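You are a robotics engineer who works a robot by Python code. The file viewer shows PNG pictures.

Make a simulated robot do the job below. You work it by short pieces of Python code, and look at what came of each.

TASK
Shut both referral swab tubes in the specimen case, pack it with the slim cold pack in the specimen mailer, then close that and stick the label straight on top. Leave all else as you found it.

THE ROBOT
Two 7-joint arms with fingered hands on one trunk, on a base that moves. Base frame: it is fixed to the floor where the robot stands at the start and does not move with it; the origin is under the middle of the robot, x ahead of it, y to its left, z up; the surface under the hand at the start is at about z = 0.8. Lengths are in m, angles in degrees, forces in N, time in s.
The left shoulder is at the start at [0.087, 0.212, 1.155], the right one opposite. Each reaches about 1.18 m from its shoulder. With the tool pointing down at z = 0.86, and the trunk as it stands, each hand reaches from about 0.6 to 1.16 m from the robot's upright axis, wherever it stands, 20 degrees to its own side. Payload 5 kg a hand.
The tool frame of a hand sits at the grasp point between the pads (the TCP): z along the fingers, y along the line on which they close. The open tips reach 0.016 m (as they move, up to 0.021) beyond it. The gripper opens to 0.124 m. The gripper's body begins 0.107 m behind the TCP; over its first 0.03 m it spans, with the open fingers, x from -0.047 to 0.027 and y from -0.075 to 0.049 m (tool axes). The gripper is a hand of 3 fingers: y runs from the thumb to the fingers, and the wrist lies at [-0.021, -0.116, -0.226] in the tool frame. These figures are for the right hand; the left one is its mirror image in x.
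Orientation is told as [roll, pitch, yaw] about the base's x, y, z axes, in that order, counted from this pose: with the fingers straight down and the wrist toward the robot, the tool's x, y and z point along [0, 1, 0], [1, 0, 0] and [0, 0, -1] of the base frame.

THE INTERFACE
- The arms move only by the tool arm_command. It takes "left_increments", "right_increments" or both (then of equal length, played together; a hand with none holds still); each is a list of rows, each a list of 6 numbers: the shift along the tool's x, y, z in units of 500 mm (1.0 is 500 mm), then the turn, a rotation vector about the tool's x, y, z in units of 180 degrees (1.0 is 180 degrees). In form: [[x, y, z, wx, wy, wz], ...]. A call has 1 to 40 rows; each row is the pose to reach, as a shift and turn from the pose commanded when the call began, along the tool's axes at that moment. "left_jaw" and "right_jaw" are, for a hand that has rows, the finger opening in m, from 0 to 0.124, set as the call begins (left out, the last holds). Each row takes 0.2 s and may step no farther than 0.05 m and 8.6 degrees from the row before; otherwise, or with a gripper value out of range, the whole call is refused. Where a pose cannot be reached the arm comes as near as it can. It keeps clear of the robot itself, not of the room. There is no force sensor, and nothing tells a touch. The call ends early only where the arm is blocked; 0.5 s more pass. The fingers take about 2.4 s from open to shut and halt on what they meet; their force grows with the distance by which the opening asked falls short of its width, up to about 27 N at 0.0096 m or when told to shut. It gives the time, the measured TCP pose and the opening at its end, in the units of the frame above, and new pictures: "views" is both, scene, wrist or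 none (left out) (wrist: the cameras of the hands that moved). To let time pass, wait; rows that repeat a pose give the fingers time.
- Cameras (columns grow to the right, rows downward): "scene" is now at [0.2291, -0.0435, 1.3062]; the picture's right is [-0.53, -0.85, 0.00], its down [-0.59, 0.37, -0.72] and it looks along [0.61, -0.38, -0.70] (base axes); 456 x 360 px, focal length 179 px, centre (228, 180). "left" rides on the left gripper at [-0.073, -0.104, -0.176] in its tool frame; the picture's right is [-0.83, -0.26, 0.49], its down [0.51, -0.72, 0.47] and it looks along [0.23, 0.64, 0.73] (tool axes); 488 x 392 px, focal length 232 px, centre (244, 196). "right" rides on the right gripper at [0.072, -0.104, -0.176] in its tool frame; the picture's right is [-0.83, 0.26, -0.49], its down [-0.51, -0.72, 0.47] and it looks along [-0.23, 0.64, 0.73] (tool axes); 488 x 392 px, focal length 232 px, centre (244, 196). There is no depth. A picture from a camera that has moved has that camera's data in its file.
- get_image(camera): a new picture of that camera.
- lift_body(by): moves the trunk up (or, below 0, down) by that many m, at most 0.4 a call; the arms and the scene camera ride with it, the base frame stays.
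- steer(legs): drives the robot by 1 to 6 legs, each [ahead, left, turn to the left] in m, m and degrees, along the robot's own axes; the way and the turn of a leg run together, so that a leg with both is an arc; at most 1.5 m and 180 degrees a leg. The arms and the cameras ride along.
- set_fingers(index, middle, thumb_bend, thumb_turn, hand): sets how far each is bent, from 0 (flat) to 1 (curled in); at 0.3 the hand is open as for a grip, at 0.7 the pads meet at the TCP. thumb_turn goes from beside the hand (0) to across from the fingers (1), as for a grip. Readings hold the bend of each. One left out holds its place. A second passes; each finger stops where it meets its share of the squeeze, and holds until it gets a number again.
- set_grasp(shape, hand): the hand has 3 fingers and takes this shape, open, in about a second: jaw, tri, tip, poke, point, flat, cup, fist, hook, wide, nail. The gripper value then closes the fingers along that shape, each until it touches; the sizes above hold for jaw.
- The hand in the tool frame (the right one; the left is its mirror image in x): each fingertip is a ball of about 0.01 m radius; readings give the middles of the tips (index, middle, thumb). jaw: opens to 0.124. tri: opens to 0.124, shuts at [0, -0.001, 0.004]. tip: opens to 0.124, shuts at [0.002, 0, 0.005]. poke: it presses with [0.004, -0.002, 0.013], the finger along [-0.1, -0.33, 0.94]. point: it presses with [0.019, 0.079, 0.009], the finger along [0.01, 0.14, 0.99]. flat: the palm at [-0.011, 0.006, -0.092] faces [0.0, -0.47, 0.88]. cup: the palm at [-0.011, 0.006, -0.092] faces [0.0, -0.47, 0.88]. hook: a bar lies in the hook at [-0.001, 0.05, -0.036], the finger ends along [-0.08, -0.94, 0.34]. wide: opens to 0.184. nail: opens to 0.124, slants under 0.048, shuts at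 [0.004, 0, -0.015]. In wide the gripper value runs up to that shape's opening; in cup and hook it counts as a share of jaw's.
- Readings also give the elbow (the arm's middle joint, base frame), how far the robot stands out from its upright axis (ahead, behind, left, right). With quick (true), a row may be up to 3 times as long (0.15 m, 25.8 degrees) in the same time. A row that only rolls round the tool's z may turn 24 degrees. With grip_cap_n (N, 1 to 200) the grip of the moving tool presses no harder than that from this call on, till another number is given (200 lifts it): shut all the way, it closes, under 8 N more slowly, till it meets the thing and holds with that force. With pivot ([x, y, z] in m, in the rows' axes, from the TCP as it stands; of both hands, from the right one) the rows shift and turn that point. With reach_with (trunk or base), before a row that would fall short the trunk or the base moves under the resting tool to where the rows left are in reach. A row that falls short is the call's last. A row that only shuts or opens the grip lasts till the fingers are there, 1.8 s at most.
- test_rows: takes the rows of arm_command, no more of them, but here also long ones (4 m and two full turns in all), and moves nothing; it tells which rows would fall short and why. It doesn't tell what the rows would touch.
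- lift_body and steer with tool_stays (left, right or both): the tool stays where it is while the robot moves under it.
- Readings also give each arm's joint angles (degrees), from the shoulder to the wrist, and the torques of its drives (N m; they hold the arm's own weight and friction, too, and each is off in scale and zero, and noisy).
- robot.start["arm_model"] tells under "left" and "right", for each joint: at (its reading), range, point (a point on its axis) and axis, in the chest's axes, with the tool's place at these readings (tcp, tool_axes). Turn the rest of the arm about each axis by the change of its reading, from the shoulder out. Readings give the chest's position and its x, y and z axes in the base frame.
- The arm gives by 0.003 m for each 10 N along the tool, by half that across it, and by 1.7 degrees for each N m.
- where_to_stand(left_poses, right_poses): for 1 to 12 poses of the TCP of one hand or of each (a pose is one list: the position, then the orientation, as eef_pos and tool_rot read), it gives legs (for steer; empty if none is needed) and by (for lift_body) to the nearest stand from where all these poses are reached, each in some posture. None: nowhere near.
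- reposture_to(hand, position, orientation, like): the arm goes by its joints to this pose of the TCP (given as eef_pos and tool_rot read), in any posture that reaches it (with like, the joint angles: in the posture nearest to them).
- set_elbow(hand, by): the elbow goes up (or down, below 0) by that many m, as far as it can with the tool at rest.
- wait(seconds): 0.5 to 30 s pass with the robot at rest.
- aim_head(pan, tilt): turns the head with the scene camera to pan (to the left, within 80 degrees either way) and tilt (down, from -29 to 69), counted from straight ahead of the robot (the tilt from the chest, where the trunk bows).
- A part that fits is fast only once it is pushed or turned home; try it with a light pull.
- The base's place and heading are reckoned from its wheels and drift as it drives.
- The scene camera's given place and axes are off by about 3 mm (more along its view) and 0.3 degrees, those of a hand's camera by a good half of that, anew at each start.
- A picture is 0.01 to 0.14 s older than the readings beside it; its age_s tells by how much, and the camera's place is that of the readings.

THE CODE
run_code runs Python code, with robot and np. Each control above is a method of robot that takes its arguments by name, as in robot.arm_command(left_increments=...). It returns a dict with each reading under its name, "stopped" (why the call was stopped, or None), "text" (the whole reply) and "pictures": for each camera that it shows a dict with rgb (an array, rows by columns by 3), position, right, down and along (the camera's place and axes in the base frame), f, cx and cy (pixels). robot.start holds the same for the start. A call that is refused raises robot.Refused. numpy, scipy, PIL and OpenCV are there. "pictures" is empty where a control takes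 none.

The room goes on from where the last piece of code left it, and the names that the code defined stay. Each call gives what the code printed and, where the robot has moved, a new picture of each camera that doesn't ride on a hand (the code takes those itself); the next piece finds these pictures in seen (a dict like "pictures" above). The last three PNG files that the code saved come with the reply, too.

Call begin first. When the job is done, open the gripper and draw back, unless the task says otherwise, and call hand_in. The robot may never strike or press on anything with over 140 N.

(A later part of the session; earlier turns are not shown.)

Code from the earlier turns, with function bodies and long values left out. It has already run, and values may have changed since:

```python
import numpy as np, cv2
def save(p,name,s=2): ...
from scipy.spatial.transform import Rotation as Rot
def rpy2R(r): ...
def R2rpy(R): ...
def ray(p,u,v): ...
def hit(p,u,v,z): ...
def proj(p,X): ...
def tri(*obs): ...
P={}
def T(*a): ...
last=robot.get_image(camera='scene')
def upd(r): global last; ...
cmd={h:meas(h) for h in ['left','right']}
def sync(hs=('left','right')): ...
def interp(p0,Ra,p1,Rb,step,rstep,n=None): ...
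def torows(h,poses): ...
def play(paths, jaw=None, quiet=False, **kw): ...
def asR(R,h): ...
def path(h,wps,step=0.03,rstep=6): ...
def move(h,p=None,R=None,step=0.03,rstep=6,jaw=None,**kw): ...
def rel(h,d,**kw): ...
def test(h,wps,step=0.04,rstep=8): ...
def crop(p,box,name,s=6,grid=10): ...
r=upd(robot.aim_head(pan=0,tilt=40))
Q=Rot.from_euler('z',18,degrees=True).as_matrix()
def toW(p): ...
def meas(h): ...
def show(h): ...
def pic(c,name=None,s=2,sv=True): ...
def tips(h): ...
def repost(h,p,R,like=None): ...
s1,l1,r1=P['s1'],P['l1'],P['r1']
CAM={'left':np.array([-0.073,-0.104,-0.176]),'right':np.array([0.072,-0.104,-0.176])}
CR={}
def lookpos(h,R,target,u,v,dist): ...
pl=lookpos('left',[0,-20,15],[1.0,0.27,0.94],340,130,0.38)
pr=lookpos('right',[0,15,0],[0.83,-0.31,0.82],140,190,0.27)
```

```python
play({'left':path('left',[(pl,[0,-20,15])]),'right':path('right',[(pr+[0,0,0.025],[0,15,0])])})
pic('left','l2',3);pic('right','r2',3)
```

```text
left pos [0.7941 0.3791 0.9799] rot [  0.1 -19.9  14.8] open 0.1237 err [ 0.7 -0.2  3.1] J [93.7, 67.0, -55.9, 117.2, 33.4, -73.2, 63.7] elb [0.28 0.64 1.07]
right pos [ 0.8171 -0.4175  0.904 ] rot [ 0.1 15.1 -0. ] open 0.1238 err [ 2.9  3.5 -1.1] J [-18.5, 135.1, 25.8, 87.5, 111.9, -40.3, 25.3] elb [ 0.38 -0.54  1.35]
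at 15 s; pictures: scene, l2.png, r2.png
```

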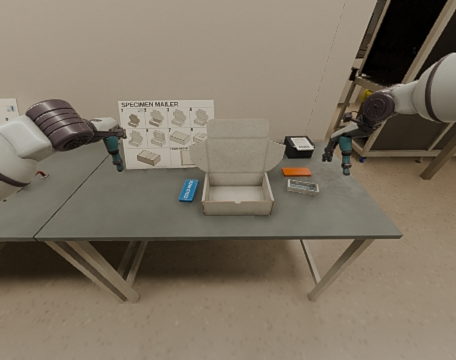

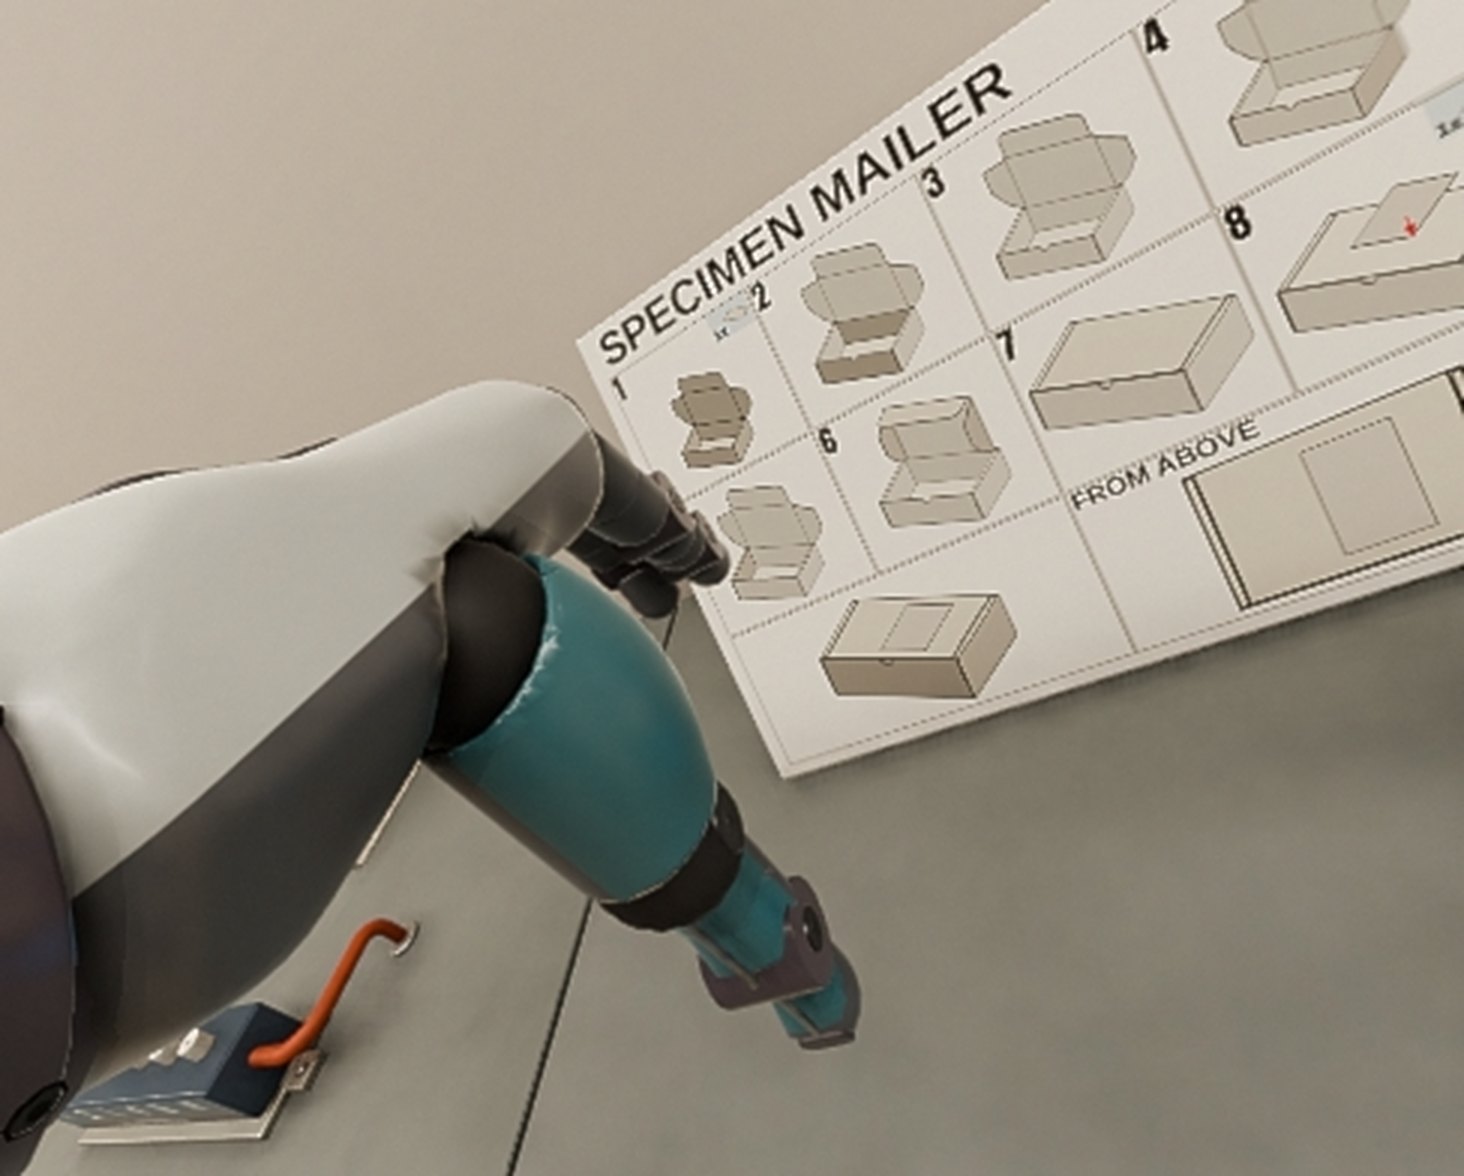

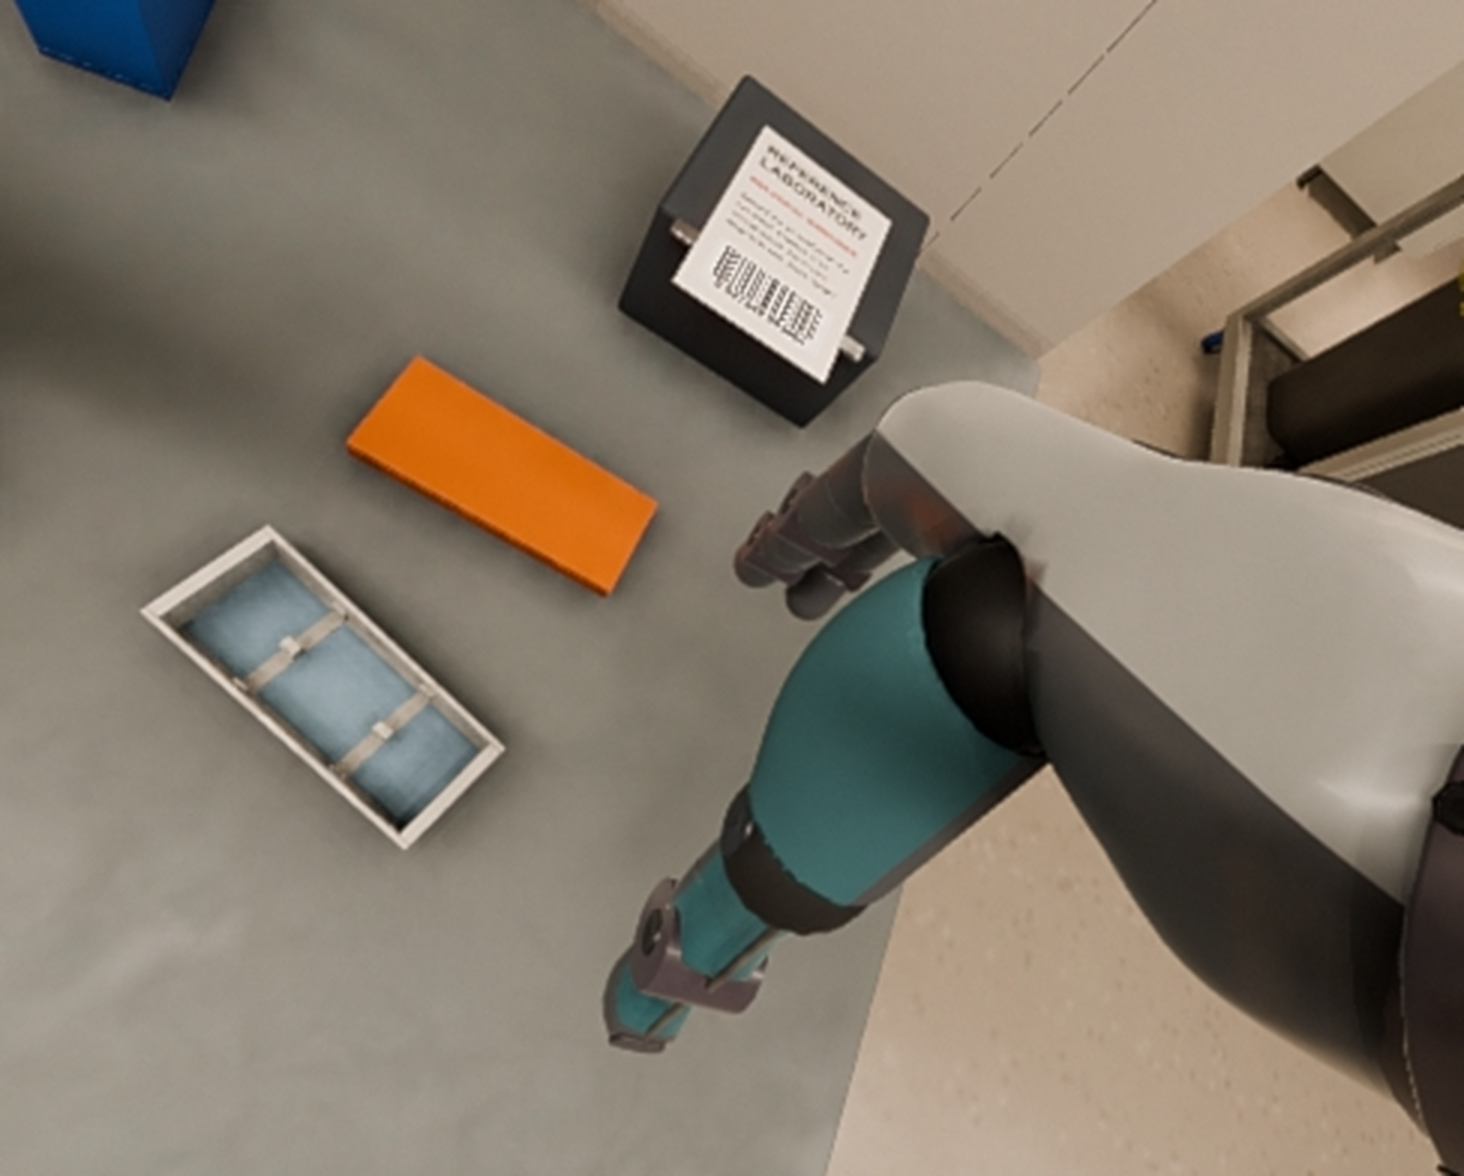

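```python
CAM={'left':np.array([-0.073,-0.104,-0.176]),'right':np.array([0.072,-0.104,-0.176])}
def camtool(h,q):
    R=np.stack([q['right'],q['down'],q['along']],1)@CR[h].T
    return q['position']-R@CAM[h],R
for h,ks in [('left',['left0','l1','l2']),('right',['right0','r1','r2'])]:
    for k in ks:
        p,R=camtool(h,P[k]); print(k,p,R2rpy(R), Q.T@p)
    print(cmd[h][0])
for i in range(3):
    upd(robot.wait(seconds=0.5)); show('right'); print(camtool('right',pic('right',sv=False))[0])
crop(P['r2'],(35,160,185,300),'c1.png',8)
crop(P['r2'],(105,105,235,210),'c2.png',8)
crop(P['r2'],(195,15,320,150),'c3.png',8)
```

```text
left0 [0.663  0.1916 0.9857] [ 0.1279  0.0346 17.9202] [ 0.6898 -0.0226  0.9857]
l1 [0.7015 0.2    1.1513] [ 0.1  0.  -0. ] [ 0.729  -0.0266  1.1513]
l2 [0.7947 0.3796 0.979 ] [  0.3242 -19.8717  14.7082] [0.8731 0.1154 0.979 ]
[0.7934 0.3794 0.9768]
right0 [ 0.6423 -0.3073  0.9792] [-0.0212 -0.031  18.0107] [ 0.5159 -0.4907  0.9792]
r1 [ 0.6496 -0.3472  1.1523] [0.1 0.  0. ] [ 0.5105 -0.5309  1.1523]
r2 [ 0.8164 -0.4181  0.9047] [ 0.1051 15.0986  0.0577] [ 0.6473 -0.6499  0.9047]
[ 0.8142 -0.4211  0.9051]
right pos [ 0.8171 -0.4174  0.9044] rot [ 0.1 15.   0. ] open 0.1238 err [ 2.9  3.6 -0.7] J [-18.4, 135.1, 25.7, 87.6, 111.8, -40.2, 25.3] elb [ 0.38 -0.54  1.35]
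[ 0.8164 -0.4181  0.905 ]
right pos [ 0.817  -0.4176  0.9045] rot [ 0.1 15.   0. ] open 0.1238 err [ 2.8  3.5 -0.6] J [-18.4, 135.1, 25.7, 87.6, 111.8, -40.2, 25.3] elb [ 0.38 -0.54  1.35]
[ 0.8163 -0.4181  0.9051]
right pos [ 0.817  -0.4176  0.9045] rot [ 0.1 15.   0. ] open 0.1238 err [ 2.8  3.5 -0.6] J [-18.4, 135.1, 25.7, 87.6, 111.9, -40.2, 25.3] elb [ 0.38 -0.54  1.35]
[ 0.8163 -0.4181  0.9051]
at 16 s; pictures: scene, c1.png, c2.png, c3.png
```

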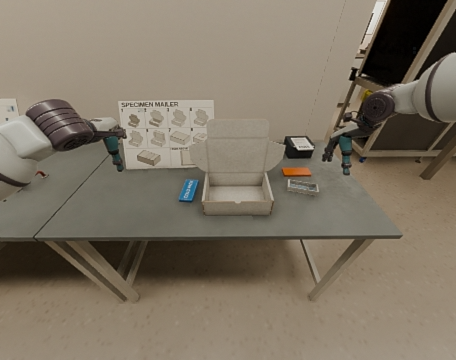

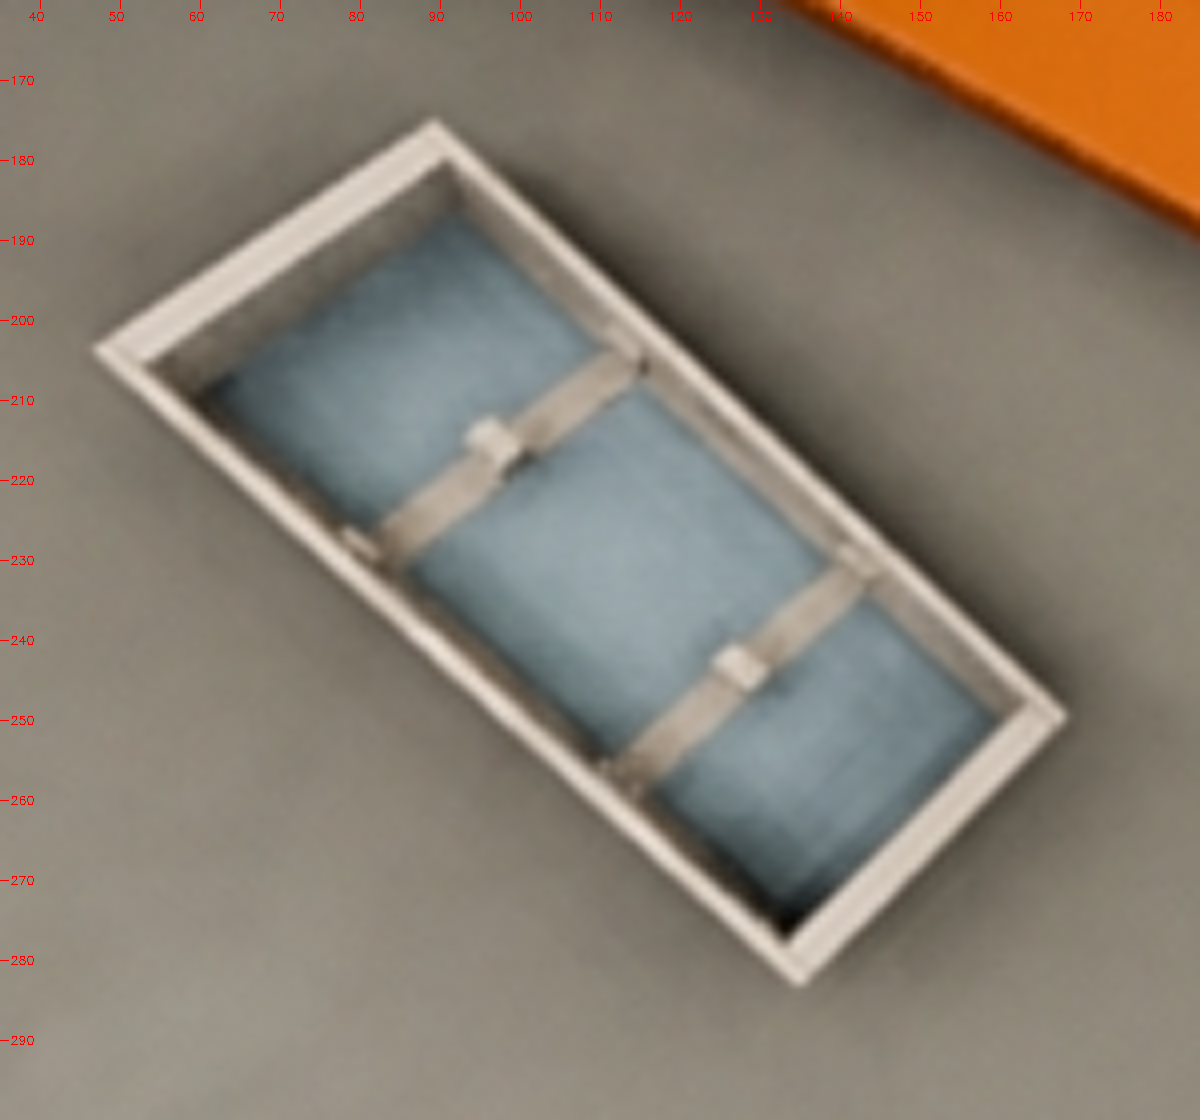

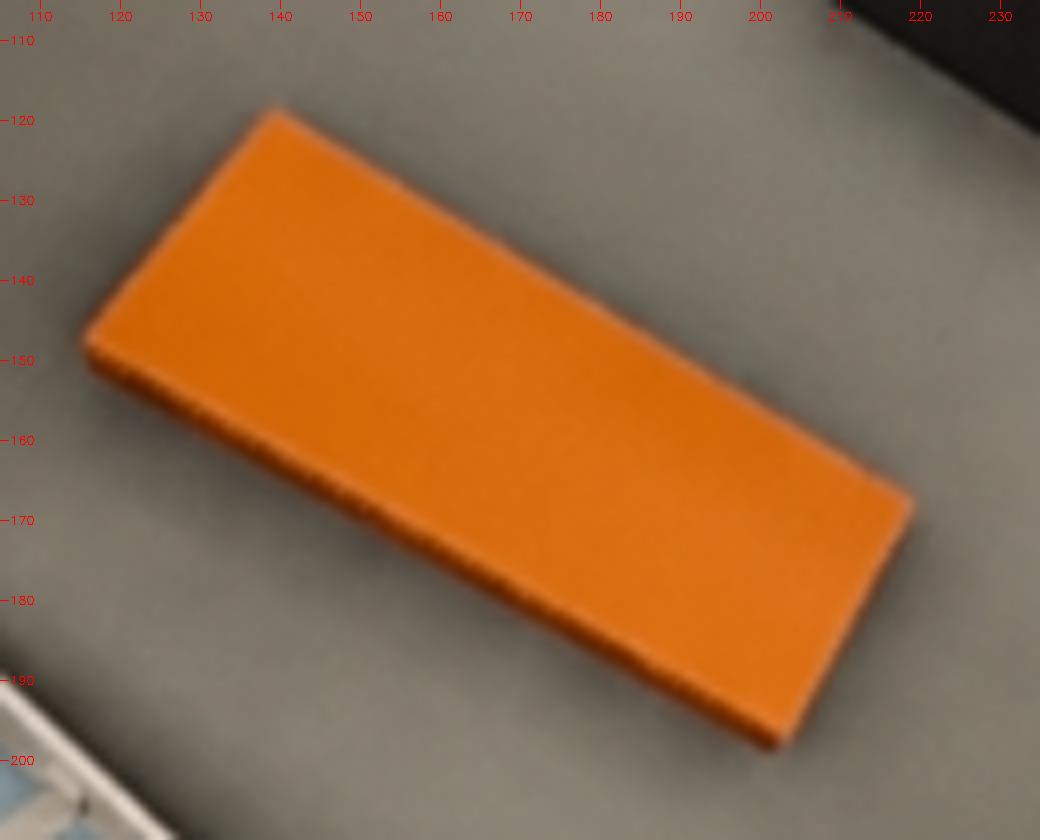

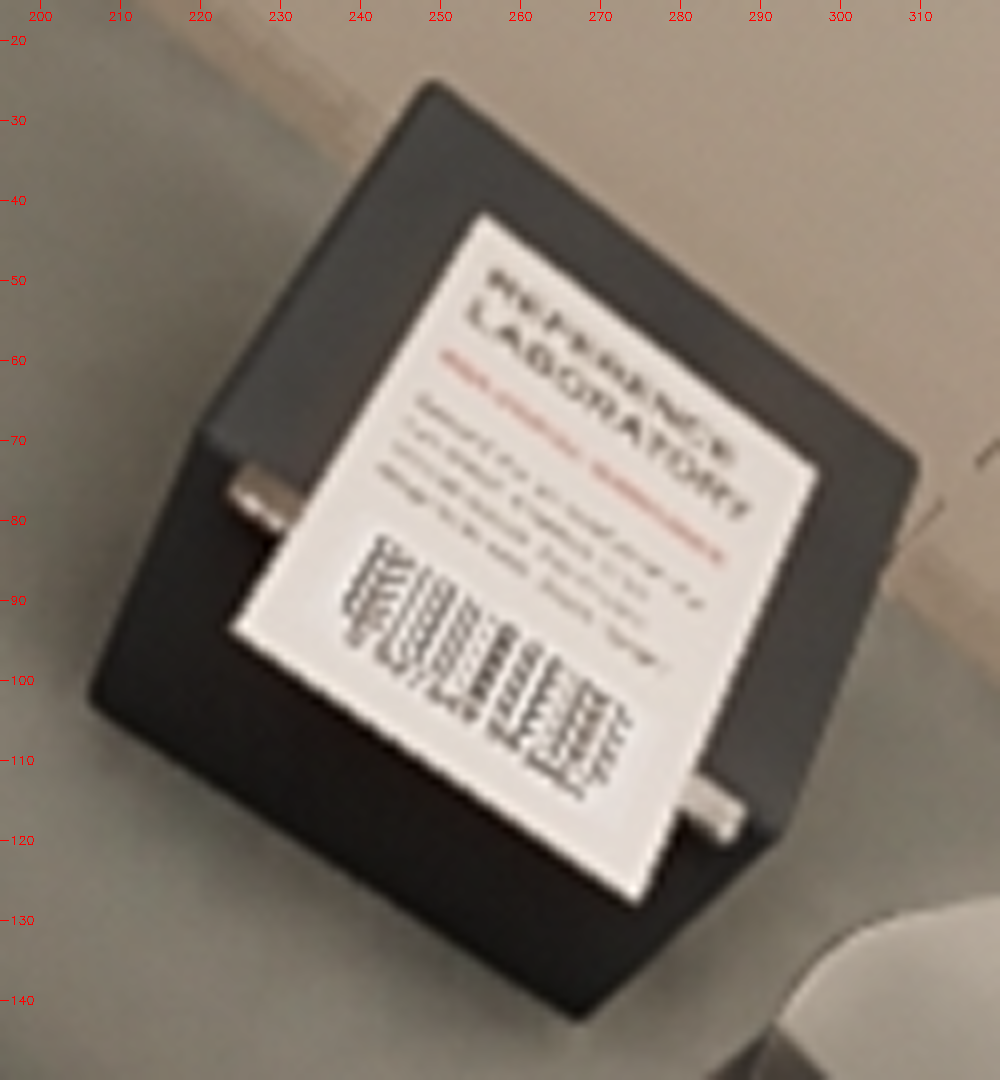

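```python
def fix(h):
    q=pic(h,sv=False); pc,Rc=camtool(h,q); pm,Rm=meas(h)
    p=(pc+pm)/2; R=Rot.from_matrix([Rc,Rm]).mean().as_matrix()
    cmd[h]=(p,R)
fix('left');fix('right')
move('right',[0.84,-0.30,0.93],[0,30,0]); pic('right','r3',2)
print(camtool('right',P['r3'])[0])
move('right',[0.95,-0.25,0.97],[45,0,0]); pic('right','r4',3)
print(camtool('right',P['r4'])[0])
```

```text
right pos [ 0.8388 -0.3014  0.9308] rot [-0.4 30.  -0.1] open 0.1238 err [-1.2 -1.4  0.8] J [-33.0, 142.2, 49.9, 75.0, 112.2, -66.8, 27.8] elb [ 0.45 -0.48  1.3 ]
[ 0.8399 -0.2997  0.93  ]
right pos [ 0.949  -0.2527  0.9684] rot [44.7 -0.2  0.3] open 0.1238 err [-1.  -2.7 -1.6] J [-50.6, 129.6, 73.1, 73.6, 132.7, -31.3, 15.1] elb [ 0.42 -0.56  1.19]
[ 0.9502 -0.2521  0.9704]
at 20 s; pictures: scene, r3.png, r4.png
```

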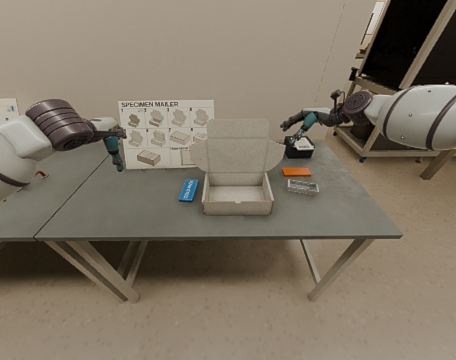

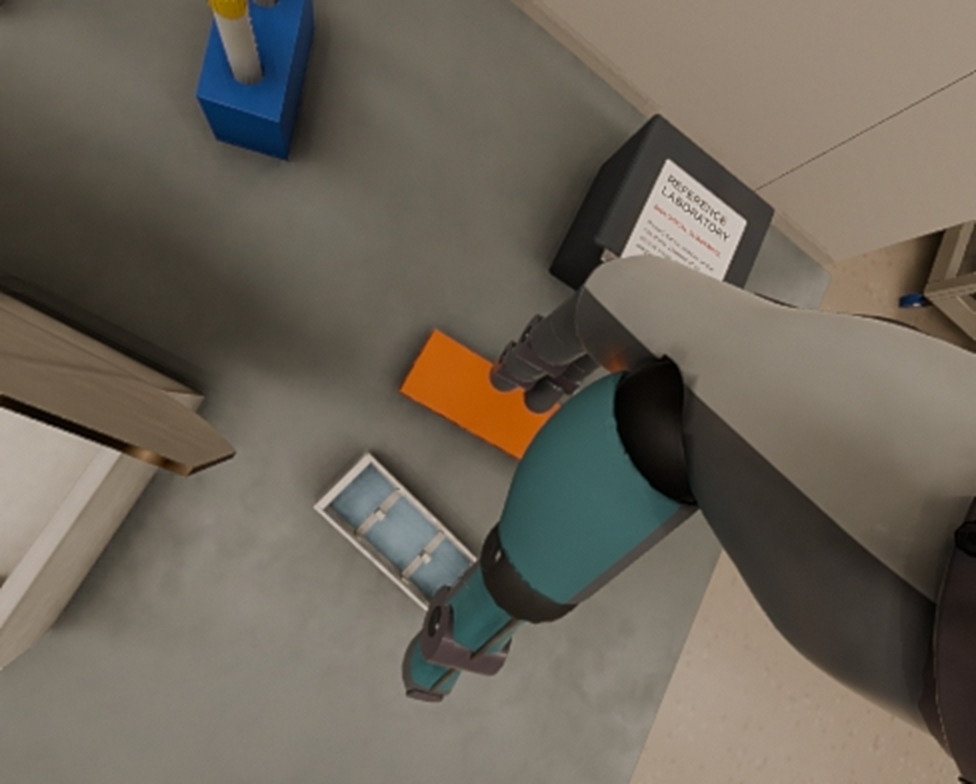

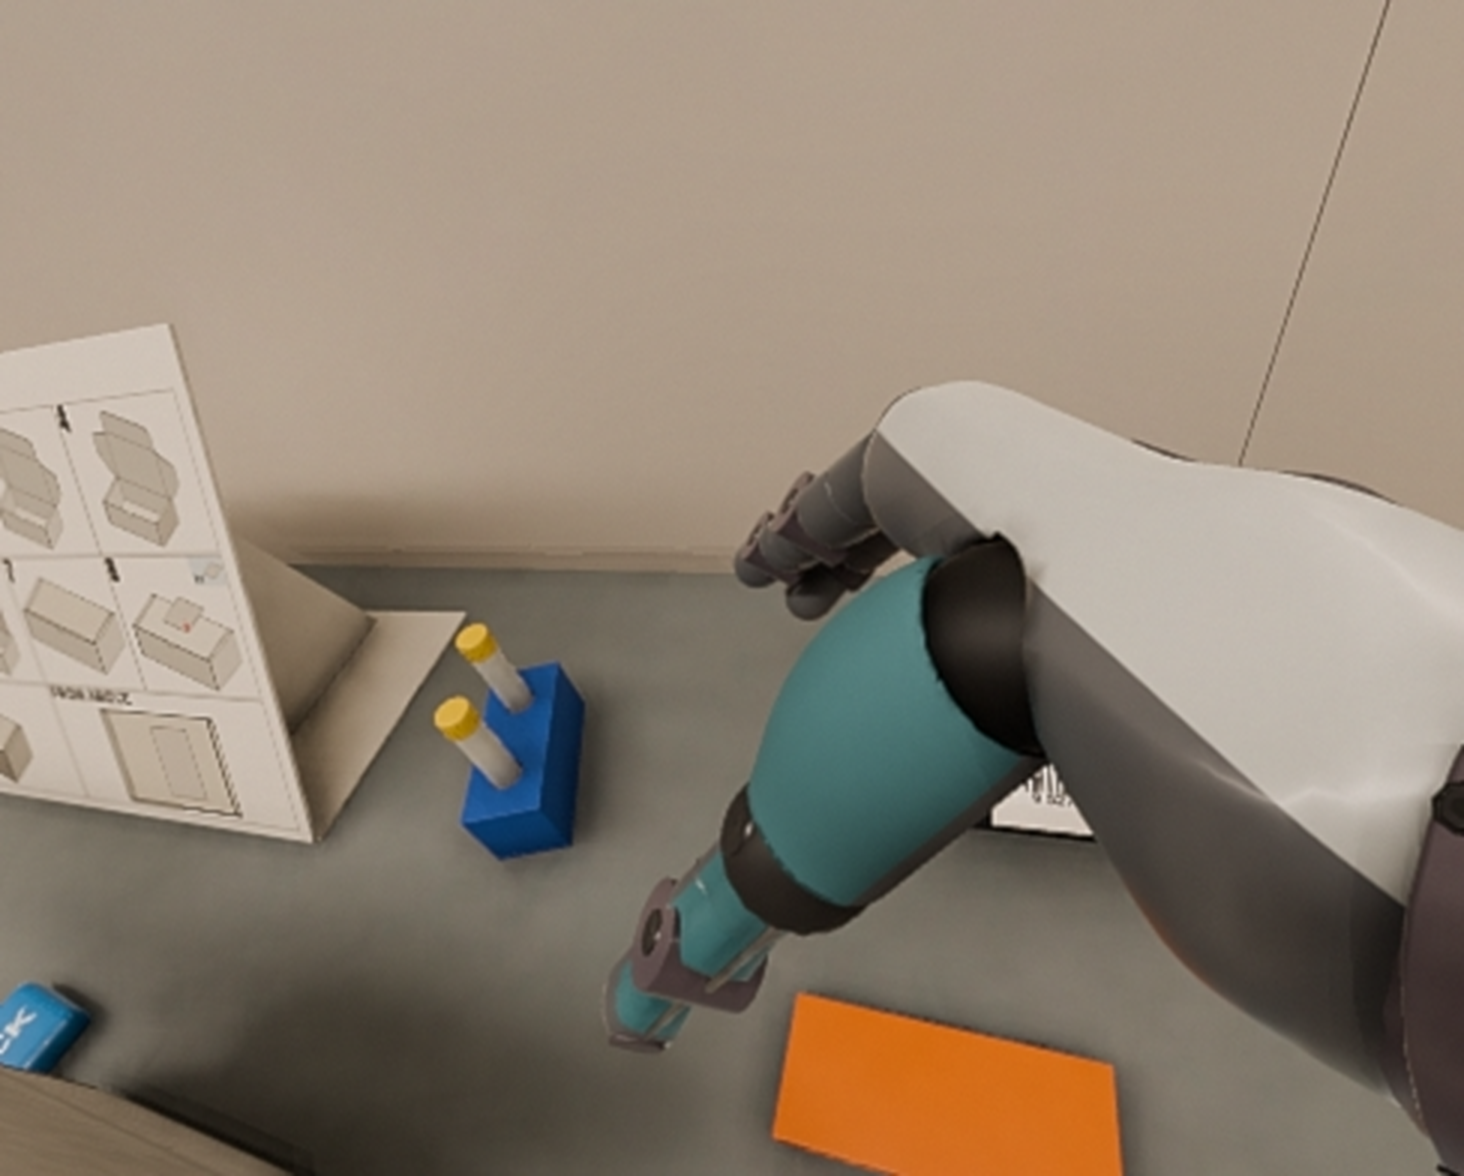

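```python
def fix(h):
    q=pic(h,sv=False); cmd[h]=camtool(h,q)
crop(P['r4'],(130,195,210,295),'c1.png',10)
crop(P['r3'],(150,155,270,310),'c2.png',7)
crop(P['r3'],(85,0,170,90),'c3.png',10)
```

```text
at 20 s; pictures: c1.png, c2.png, c3.png
```

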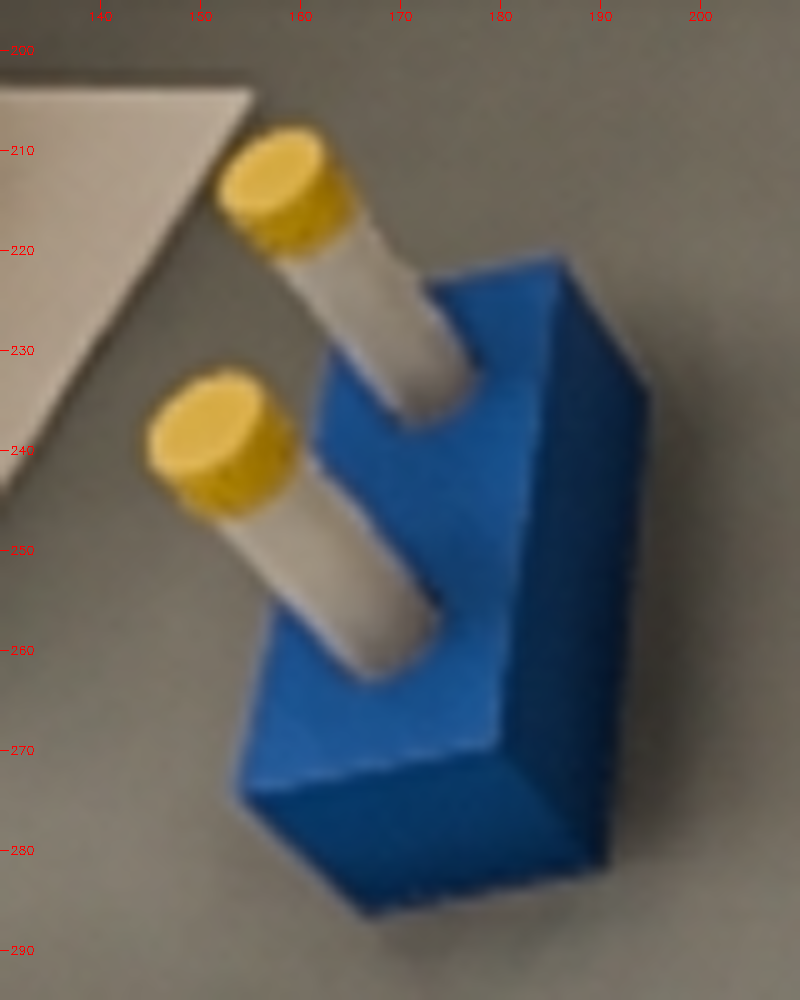

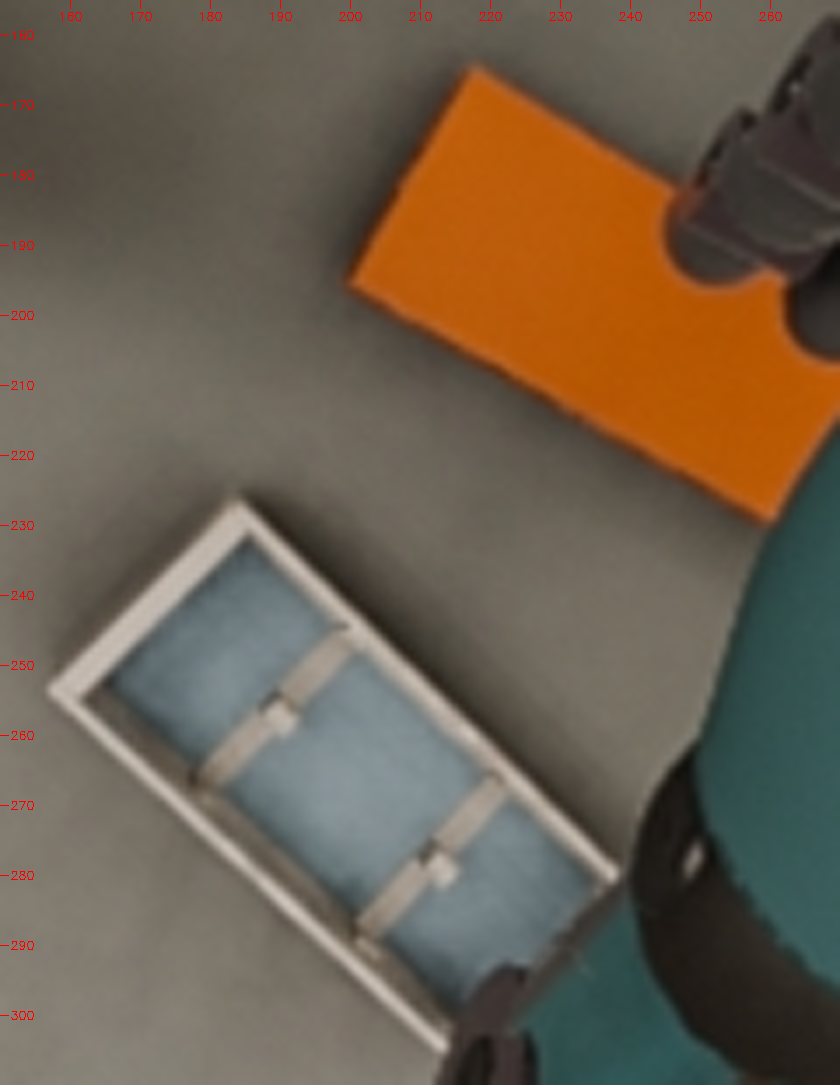

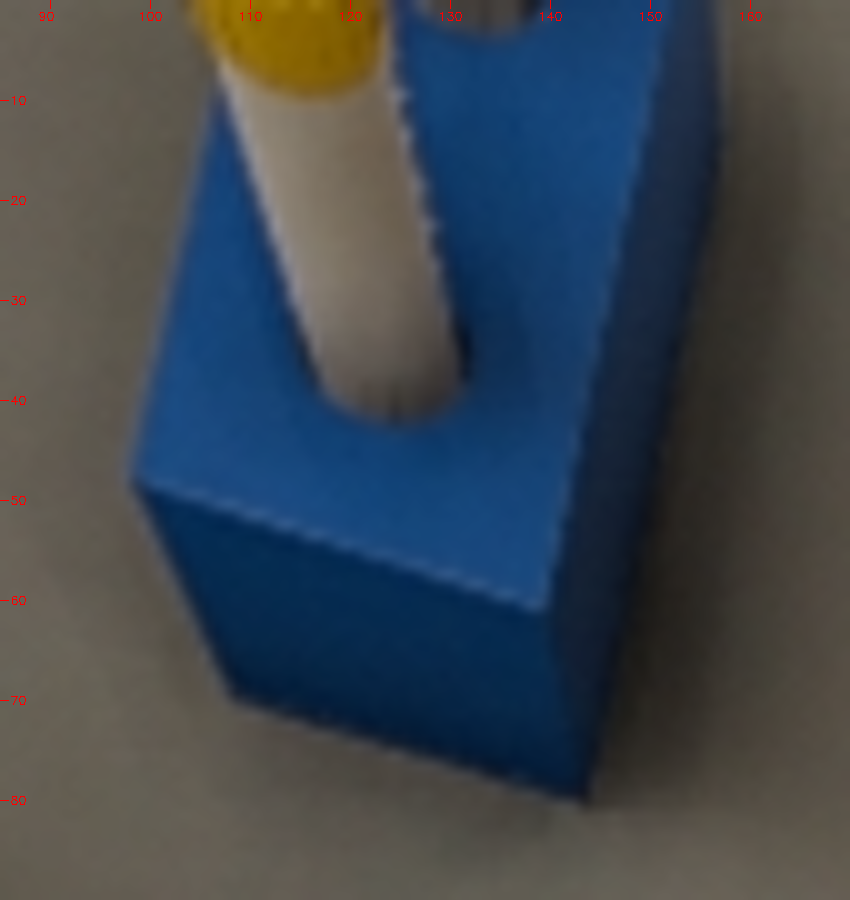

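```python
r2,r3,r4=P['r2'],P['r3'],P['r4']
print('case')
cA=T((r2,89.3,174.5),(r3,184,226),(r1,323/2,416/2))
cB=T((r2,46.3,203.5),(r3,156.5,253.7),(r1,291/2,441/2))
cC=T((r2,135,283.6),(r1,371/2,510/2))
cD=T((r2,168.8,249.5),(r1,396/2,483/2))
print('pegs');T((r2,96.5,215),(r3,190,257.5));T((r2,127.3,243.3),(r3,213,279.2))
print('rib');T((r2,105,210.5),(r3,194,251))
print('lid')
T((r2,139.3,117.8),(r3,217.5,164),(r4,798/3,993/3))
T((r2,115.3,147.3),(r3,199.5,195.7),(r4,773/3,1138/3))
T((r2,219.5,167.5),(r4,1113/3,1064/3),(r1,434/2,405/2))
T((r2,203,197.8),(r3,260,229.5),(r1,421/2,435/2))
print('rack')
T((r4,153.5,274.3),(r3,98.2,47.5));T((r4,179.8,269.5),(r3,139.6,61));T((r4,190.7,282),(r3,144,80.5),(r2,170/3,100/3));T((r4,167,286.8),(r3,108,69.5),(r2,40/3,53/3))
print('tubes')
T((r4,150.5,237.3),(r1,270/2,211/2),(l1,744/2,221/2));T((r4,157.2,212),(r1,278/2,185/2),(l1,706/2,211/2))
T((r4,168.5,258.5),(r3,124,36))
print('label')
for a,b in [((255.5,41.3),(667/2,159/2)),((297.5,73.7),(747/2,225/2))]: T((r2,*a),(r3,*b))
T((r2,223.3,93.5),(r1,438/2,339/2)); T((r2,274.8,128.3),(r1,486/2,366/2))
```

```text
case
[ 0.8247 -0.2538  0.8205] [array([0.3, 0.3]), array([0.2, 0.1]), array([-0.3, -0.2])]
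[ 0.7792 -0.2408  0.8201] [array([-0.3,  0.5]), array([-0.3, -0.3]), array([ 0.3, -0. ])]
[ 0.7479 -0.3534  0.8246] [array([-0.4, -0.3]), array([0.2, 0.2])]
[ 0.7927 -0.3668  0.82  ] [array([-0.1, -0.1]), array([0.1, 0.1])]
pegs
[ 0.7918 -0.2822  0.8123] [array([-0.,  0.]), array([ 0., -0.])]
[ 0.7798 -0.3249  0.812 ] [array([-0.,  0.]), array([ 0., -0.])]
rib
[ 0.8009 -0.2843  0.8034] [array([-0.3,  0.2]), array([ 0.2, -0.1])]
lid
[ 0.9219 -0.2511  0.8106] [array([-0.5,  0.1]), array([0.2, 0.1]), array([ 0.1, -0.3])]
[ 0.8704 -0.2519  0.8099] [array([-0.5,  0.1]), array([ 0.3, -0.1]), array([ 0. , -0.1])]
[ 0.9226 -0.3717  0.8143] [array([-0. , -1.3]), array([-0.4,  0.2]), array([0.2, 0.6])]
[ 0.8777 -0.3702  0.7939] [array([-2.8, -1.9]), array([6.6, 0.6]), array([-2.5,  1.1])]
rack
[ 0.9518 -0.0713  0.8493] [array([-0. ,  0.1]), array([-0. , -0.1])]
[ 0.9674 -0.1105  0.8469] [array([-0.,  0.]), array([-0. , -0.1])]
[ 0.9682 -0.1099  0.8013] [array([0.5, 0.1]), array([-0.2, -0.1]), array([-0.5, -0.5])]
[ 0.9539 -0.0678  0.799 ] [array([ 0.1, -0.2]), array([-0. ,  0.2]), array([-0.3, -0.1])]
tubes
[ 0.9829 -0.0811  0.9058] [array([0.1, 0. ]), array([ 0.4, -0.8]), array([0.4, 0.8])]
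[ 1.029  -0.064   0.9057] [array([0.1, 0.5]), array([ 0.4, -0.7]), array([0.2, 0.5])]
[ 0.9792 -0.0856  0.8527] [array([-0. ,  0.2]), array([ 0. , -0.3])]
label
[ 1.0944 -0.3238  0.875 ] [array([-0.5,  0.3]), array([ 0.6, -0.3])]
[ 1.0927 -0.4001  0.8779] [array([-0.6,  0.3]), array([ 0.7, -0.2])]
[ 0.9767 -0.3272  0.8761] [array([-0.3,  0.4]), array([ 0.1, -0.2])]
[ 1.0881 -0.4341  0.7645] [array([-0.1,  0.1]), array([ 0., -0.])]
at 20 s; pictures: none, as the robot has not moved
```

```python
def grip(h,j,n=1,**kw):
    r=play({h:[cmd[h]]*n},jaw=j,quiet=True,**kw); 
    print(h,'open',last[h+'_opening'],last[h+'_shape'],last[h+'_bend'],last[h+'_fingertips']); return r
fix('right')
for sh in ['tip','nail','jaw']:
    upd(robot.set_grasp(shape=sh,hand='right'))
    for j in [0.035,0.013]:
        grip('right',j,2)
    pic('right','sh_'+sh,2)
```

```text
right open 0.0361 tip [0.58, 0.93, 0.58, 1.0] [[0.0005, 0.0269, 0.0049], [-0.0124, -0.0043, -0.0565], [-0.0002, -0.0271, 0.0038]]
right open 0.0117 tip [0.64, 0.93, 0.66, 1.0] [[0.0023, 0.0161, 0.0051], [-0.0131, -0.0036, -0.058], [0.0001, -0.0175, 0.0026]]
right open 0.0349 nail [0.7, 0.93, 0.5, 1.0] [[0.0041, 0.0278, -0.0149], [-0.0131, -0.0036, -0.058], [0.0035, -0.0289, -0.0151]]
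right open 0.0128 nail [0.73, 0.93, 0.5, 1.0] [[0.0053, 0.0163, -0.0142], [-0.0131, -0.0036, -0.058], [0.0035, -0.017, -0.0161]]
right open 0.0355 jaw [0.59, 0.59, 0.58, 1.0] [[0.007, 0.0274, 0.0048], [-0.0151, 0.0271, 0.0041], [-0.0003, -0.0292, 0.0036]]
right open 0.0148 jaw [0.67, 0.65, 0.65, 1.0] [[0.0082, 0.016, 0.0038], [-0.0155, 0.0164, 0.005], [-0.0001, -0.0178, 0.0033]]
at 37 s; pictures: scene, sh_tip.png, sh_nail.png, sh_jaw.png
```

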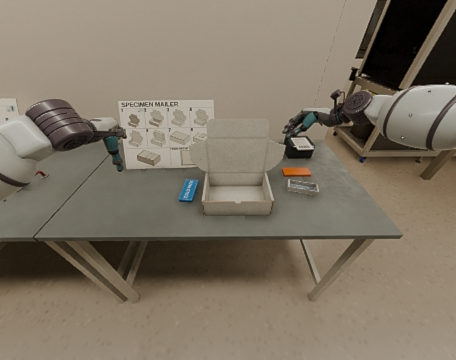

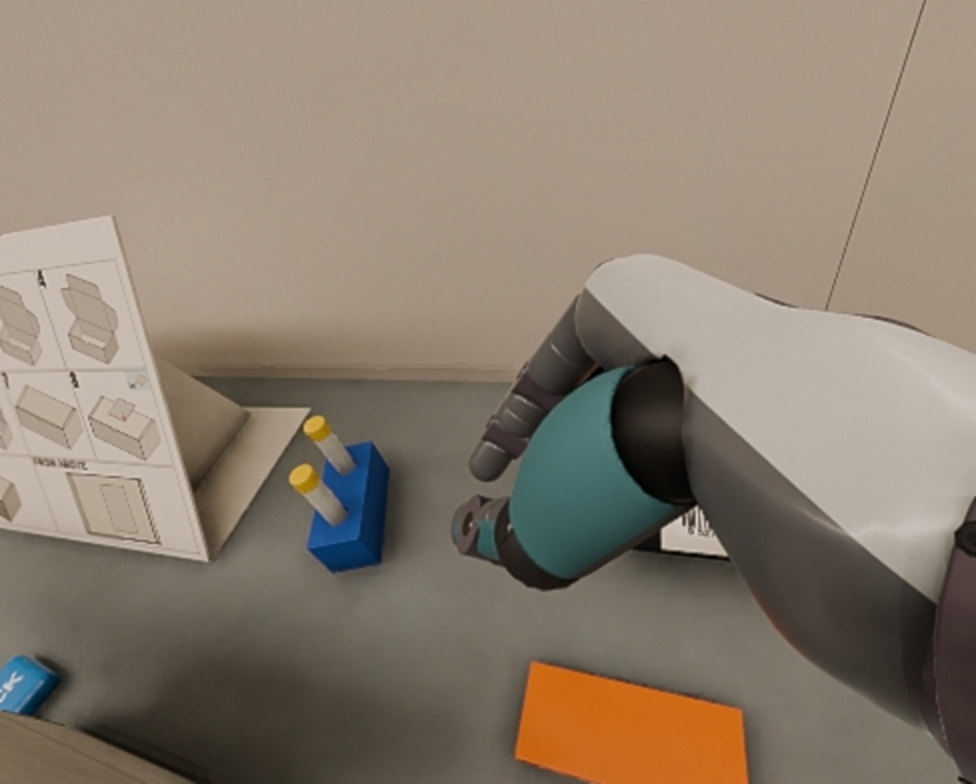

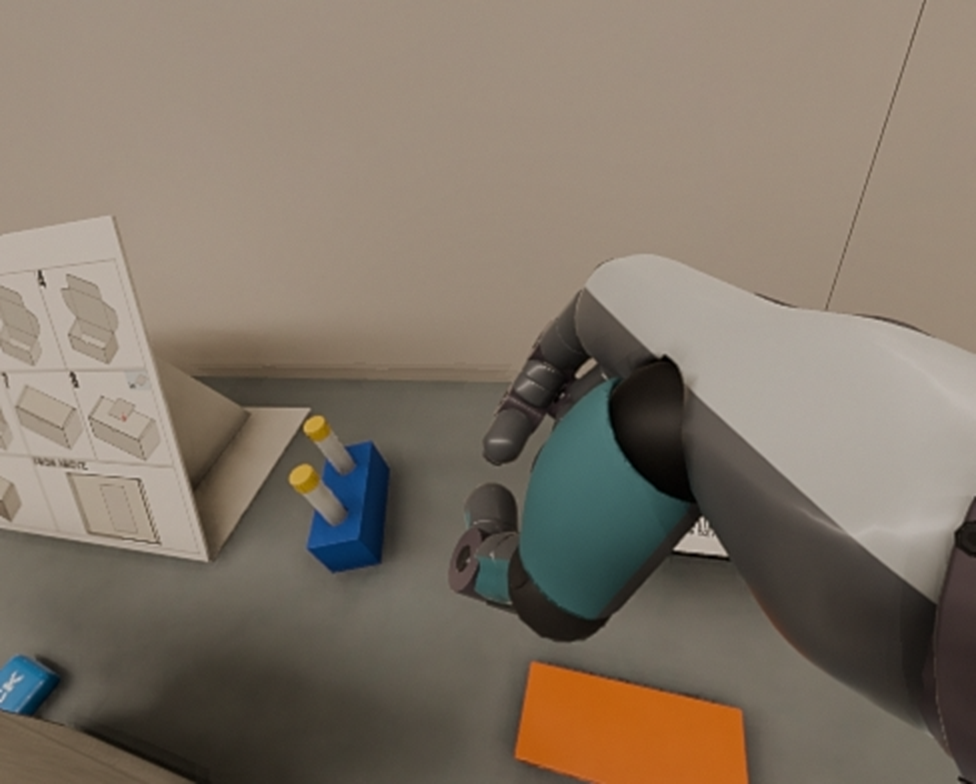

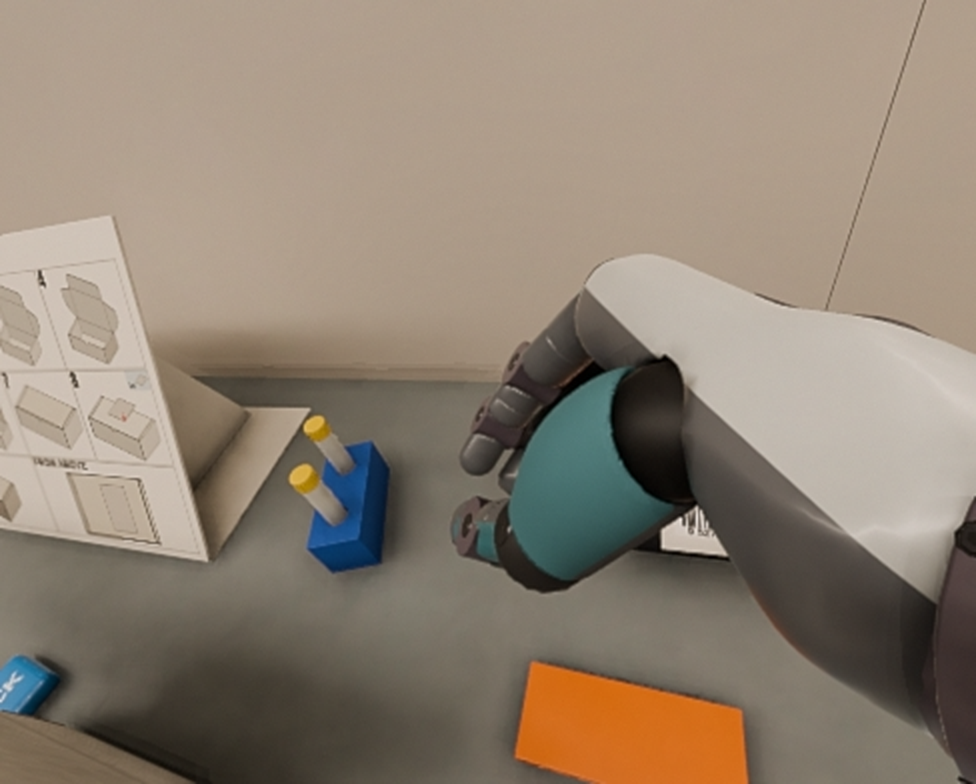

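```python
grip('right',0.032,2)
Rg=rpy2R([65,0,5])
tn=np.array([0.982,-0.082,0.885])
pre=tn-Rg[:,2]*0.06
test('right',[(pre,Rg),(tn,Rg)])
move('right',pre+[0,0,0.02],Rg,step=0.02,rstep=4); q=pic('right','r5',3); print(camtool('right',q)[0])
crop(q,(170,200,270,300),'c1.png',8)
pic('scene','s2',3)
```

```text
right open 0.0308 jaw [0.6, 0.6, 0.6, 1.0] [[0.0078, 0.0256, 0.0045], [-0.0154, 0.0262, 0.0053], [0.0003, -0.027, 0.0041]]
right hand would fall short: row 6 (row 6: joint 1, 5 at its end (1 is at the shoulder); short by 0.02 m and 1.0 degrees; another posture of the arm reaches the last pose; with reach_with the robot looks for a place from which the rows are in reach)
right fingertips at the last pose, as now bent (base frame): [[0.934, -0.38, 0.89], [0.933, -0.39, 0.869], [0.882, -0.372, 0.883]]
right pos [ 0.9891 -0.1382  0.9289] rot [65.1  0.2  4.3] open 0.0308 err [ 2.4 -2.  -1.5] J [-66.9, 140.7, 87.5, 60.6, 158.1, -33.0, -4.9] elb [ 0.47 -0.49  1.09]
[ 0.9888 -0.1366  0.93  ]
at 40 s; pictures: scene, r5.png, c1.png, s2.png
```

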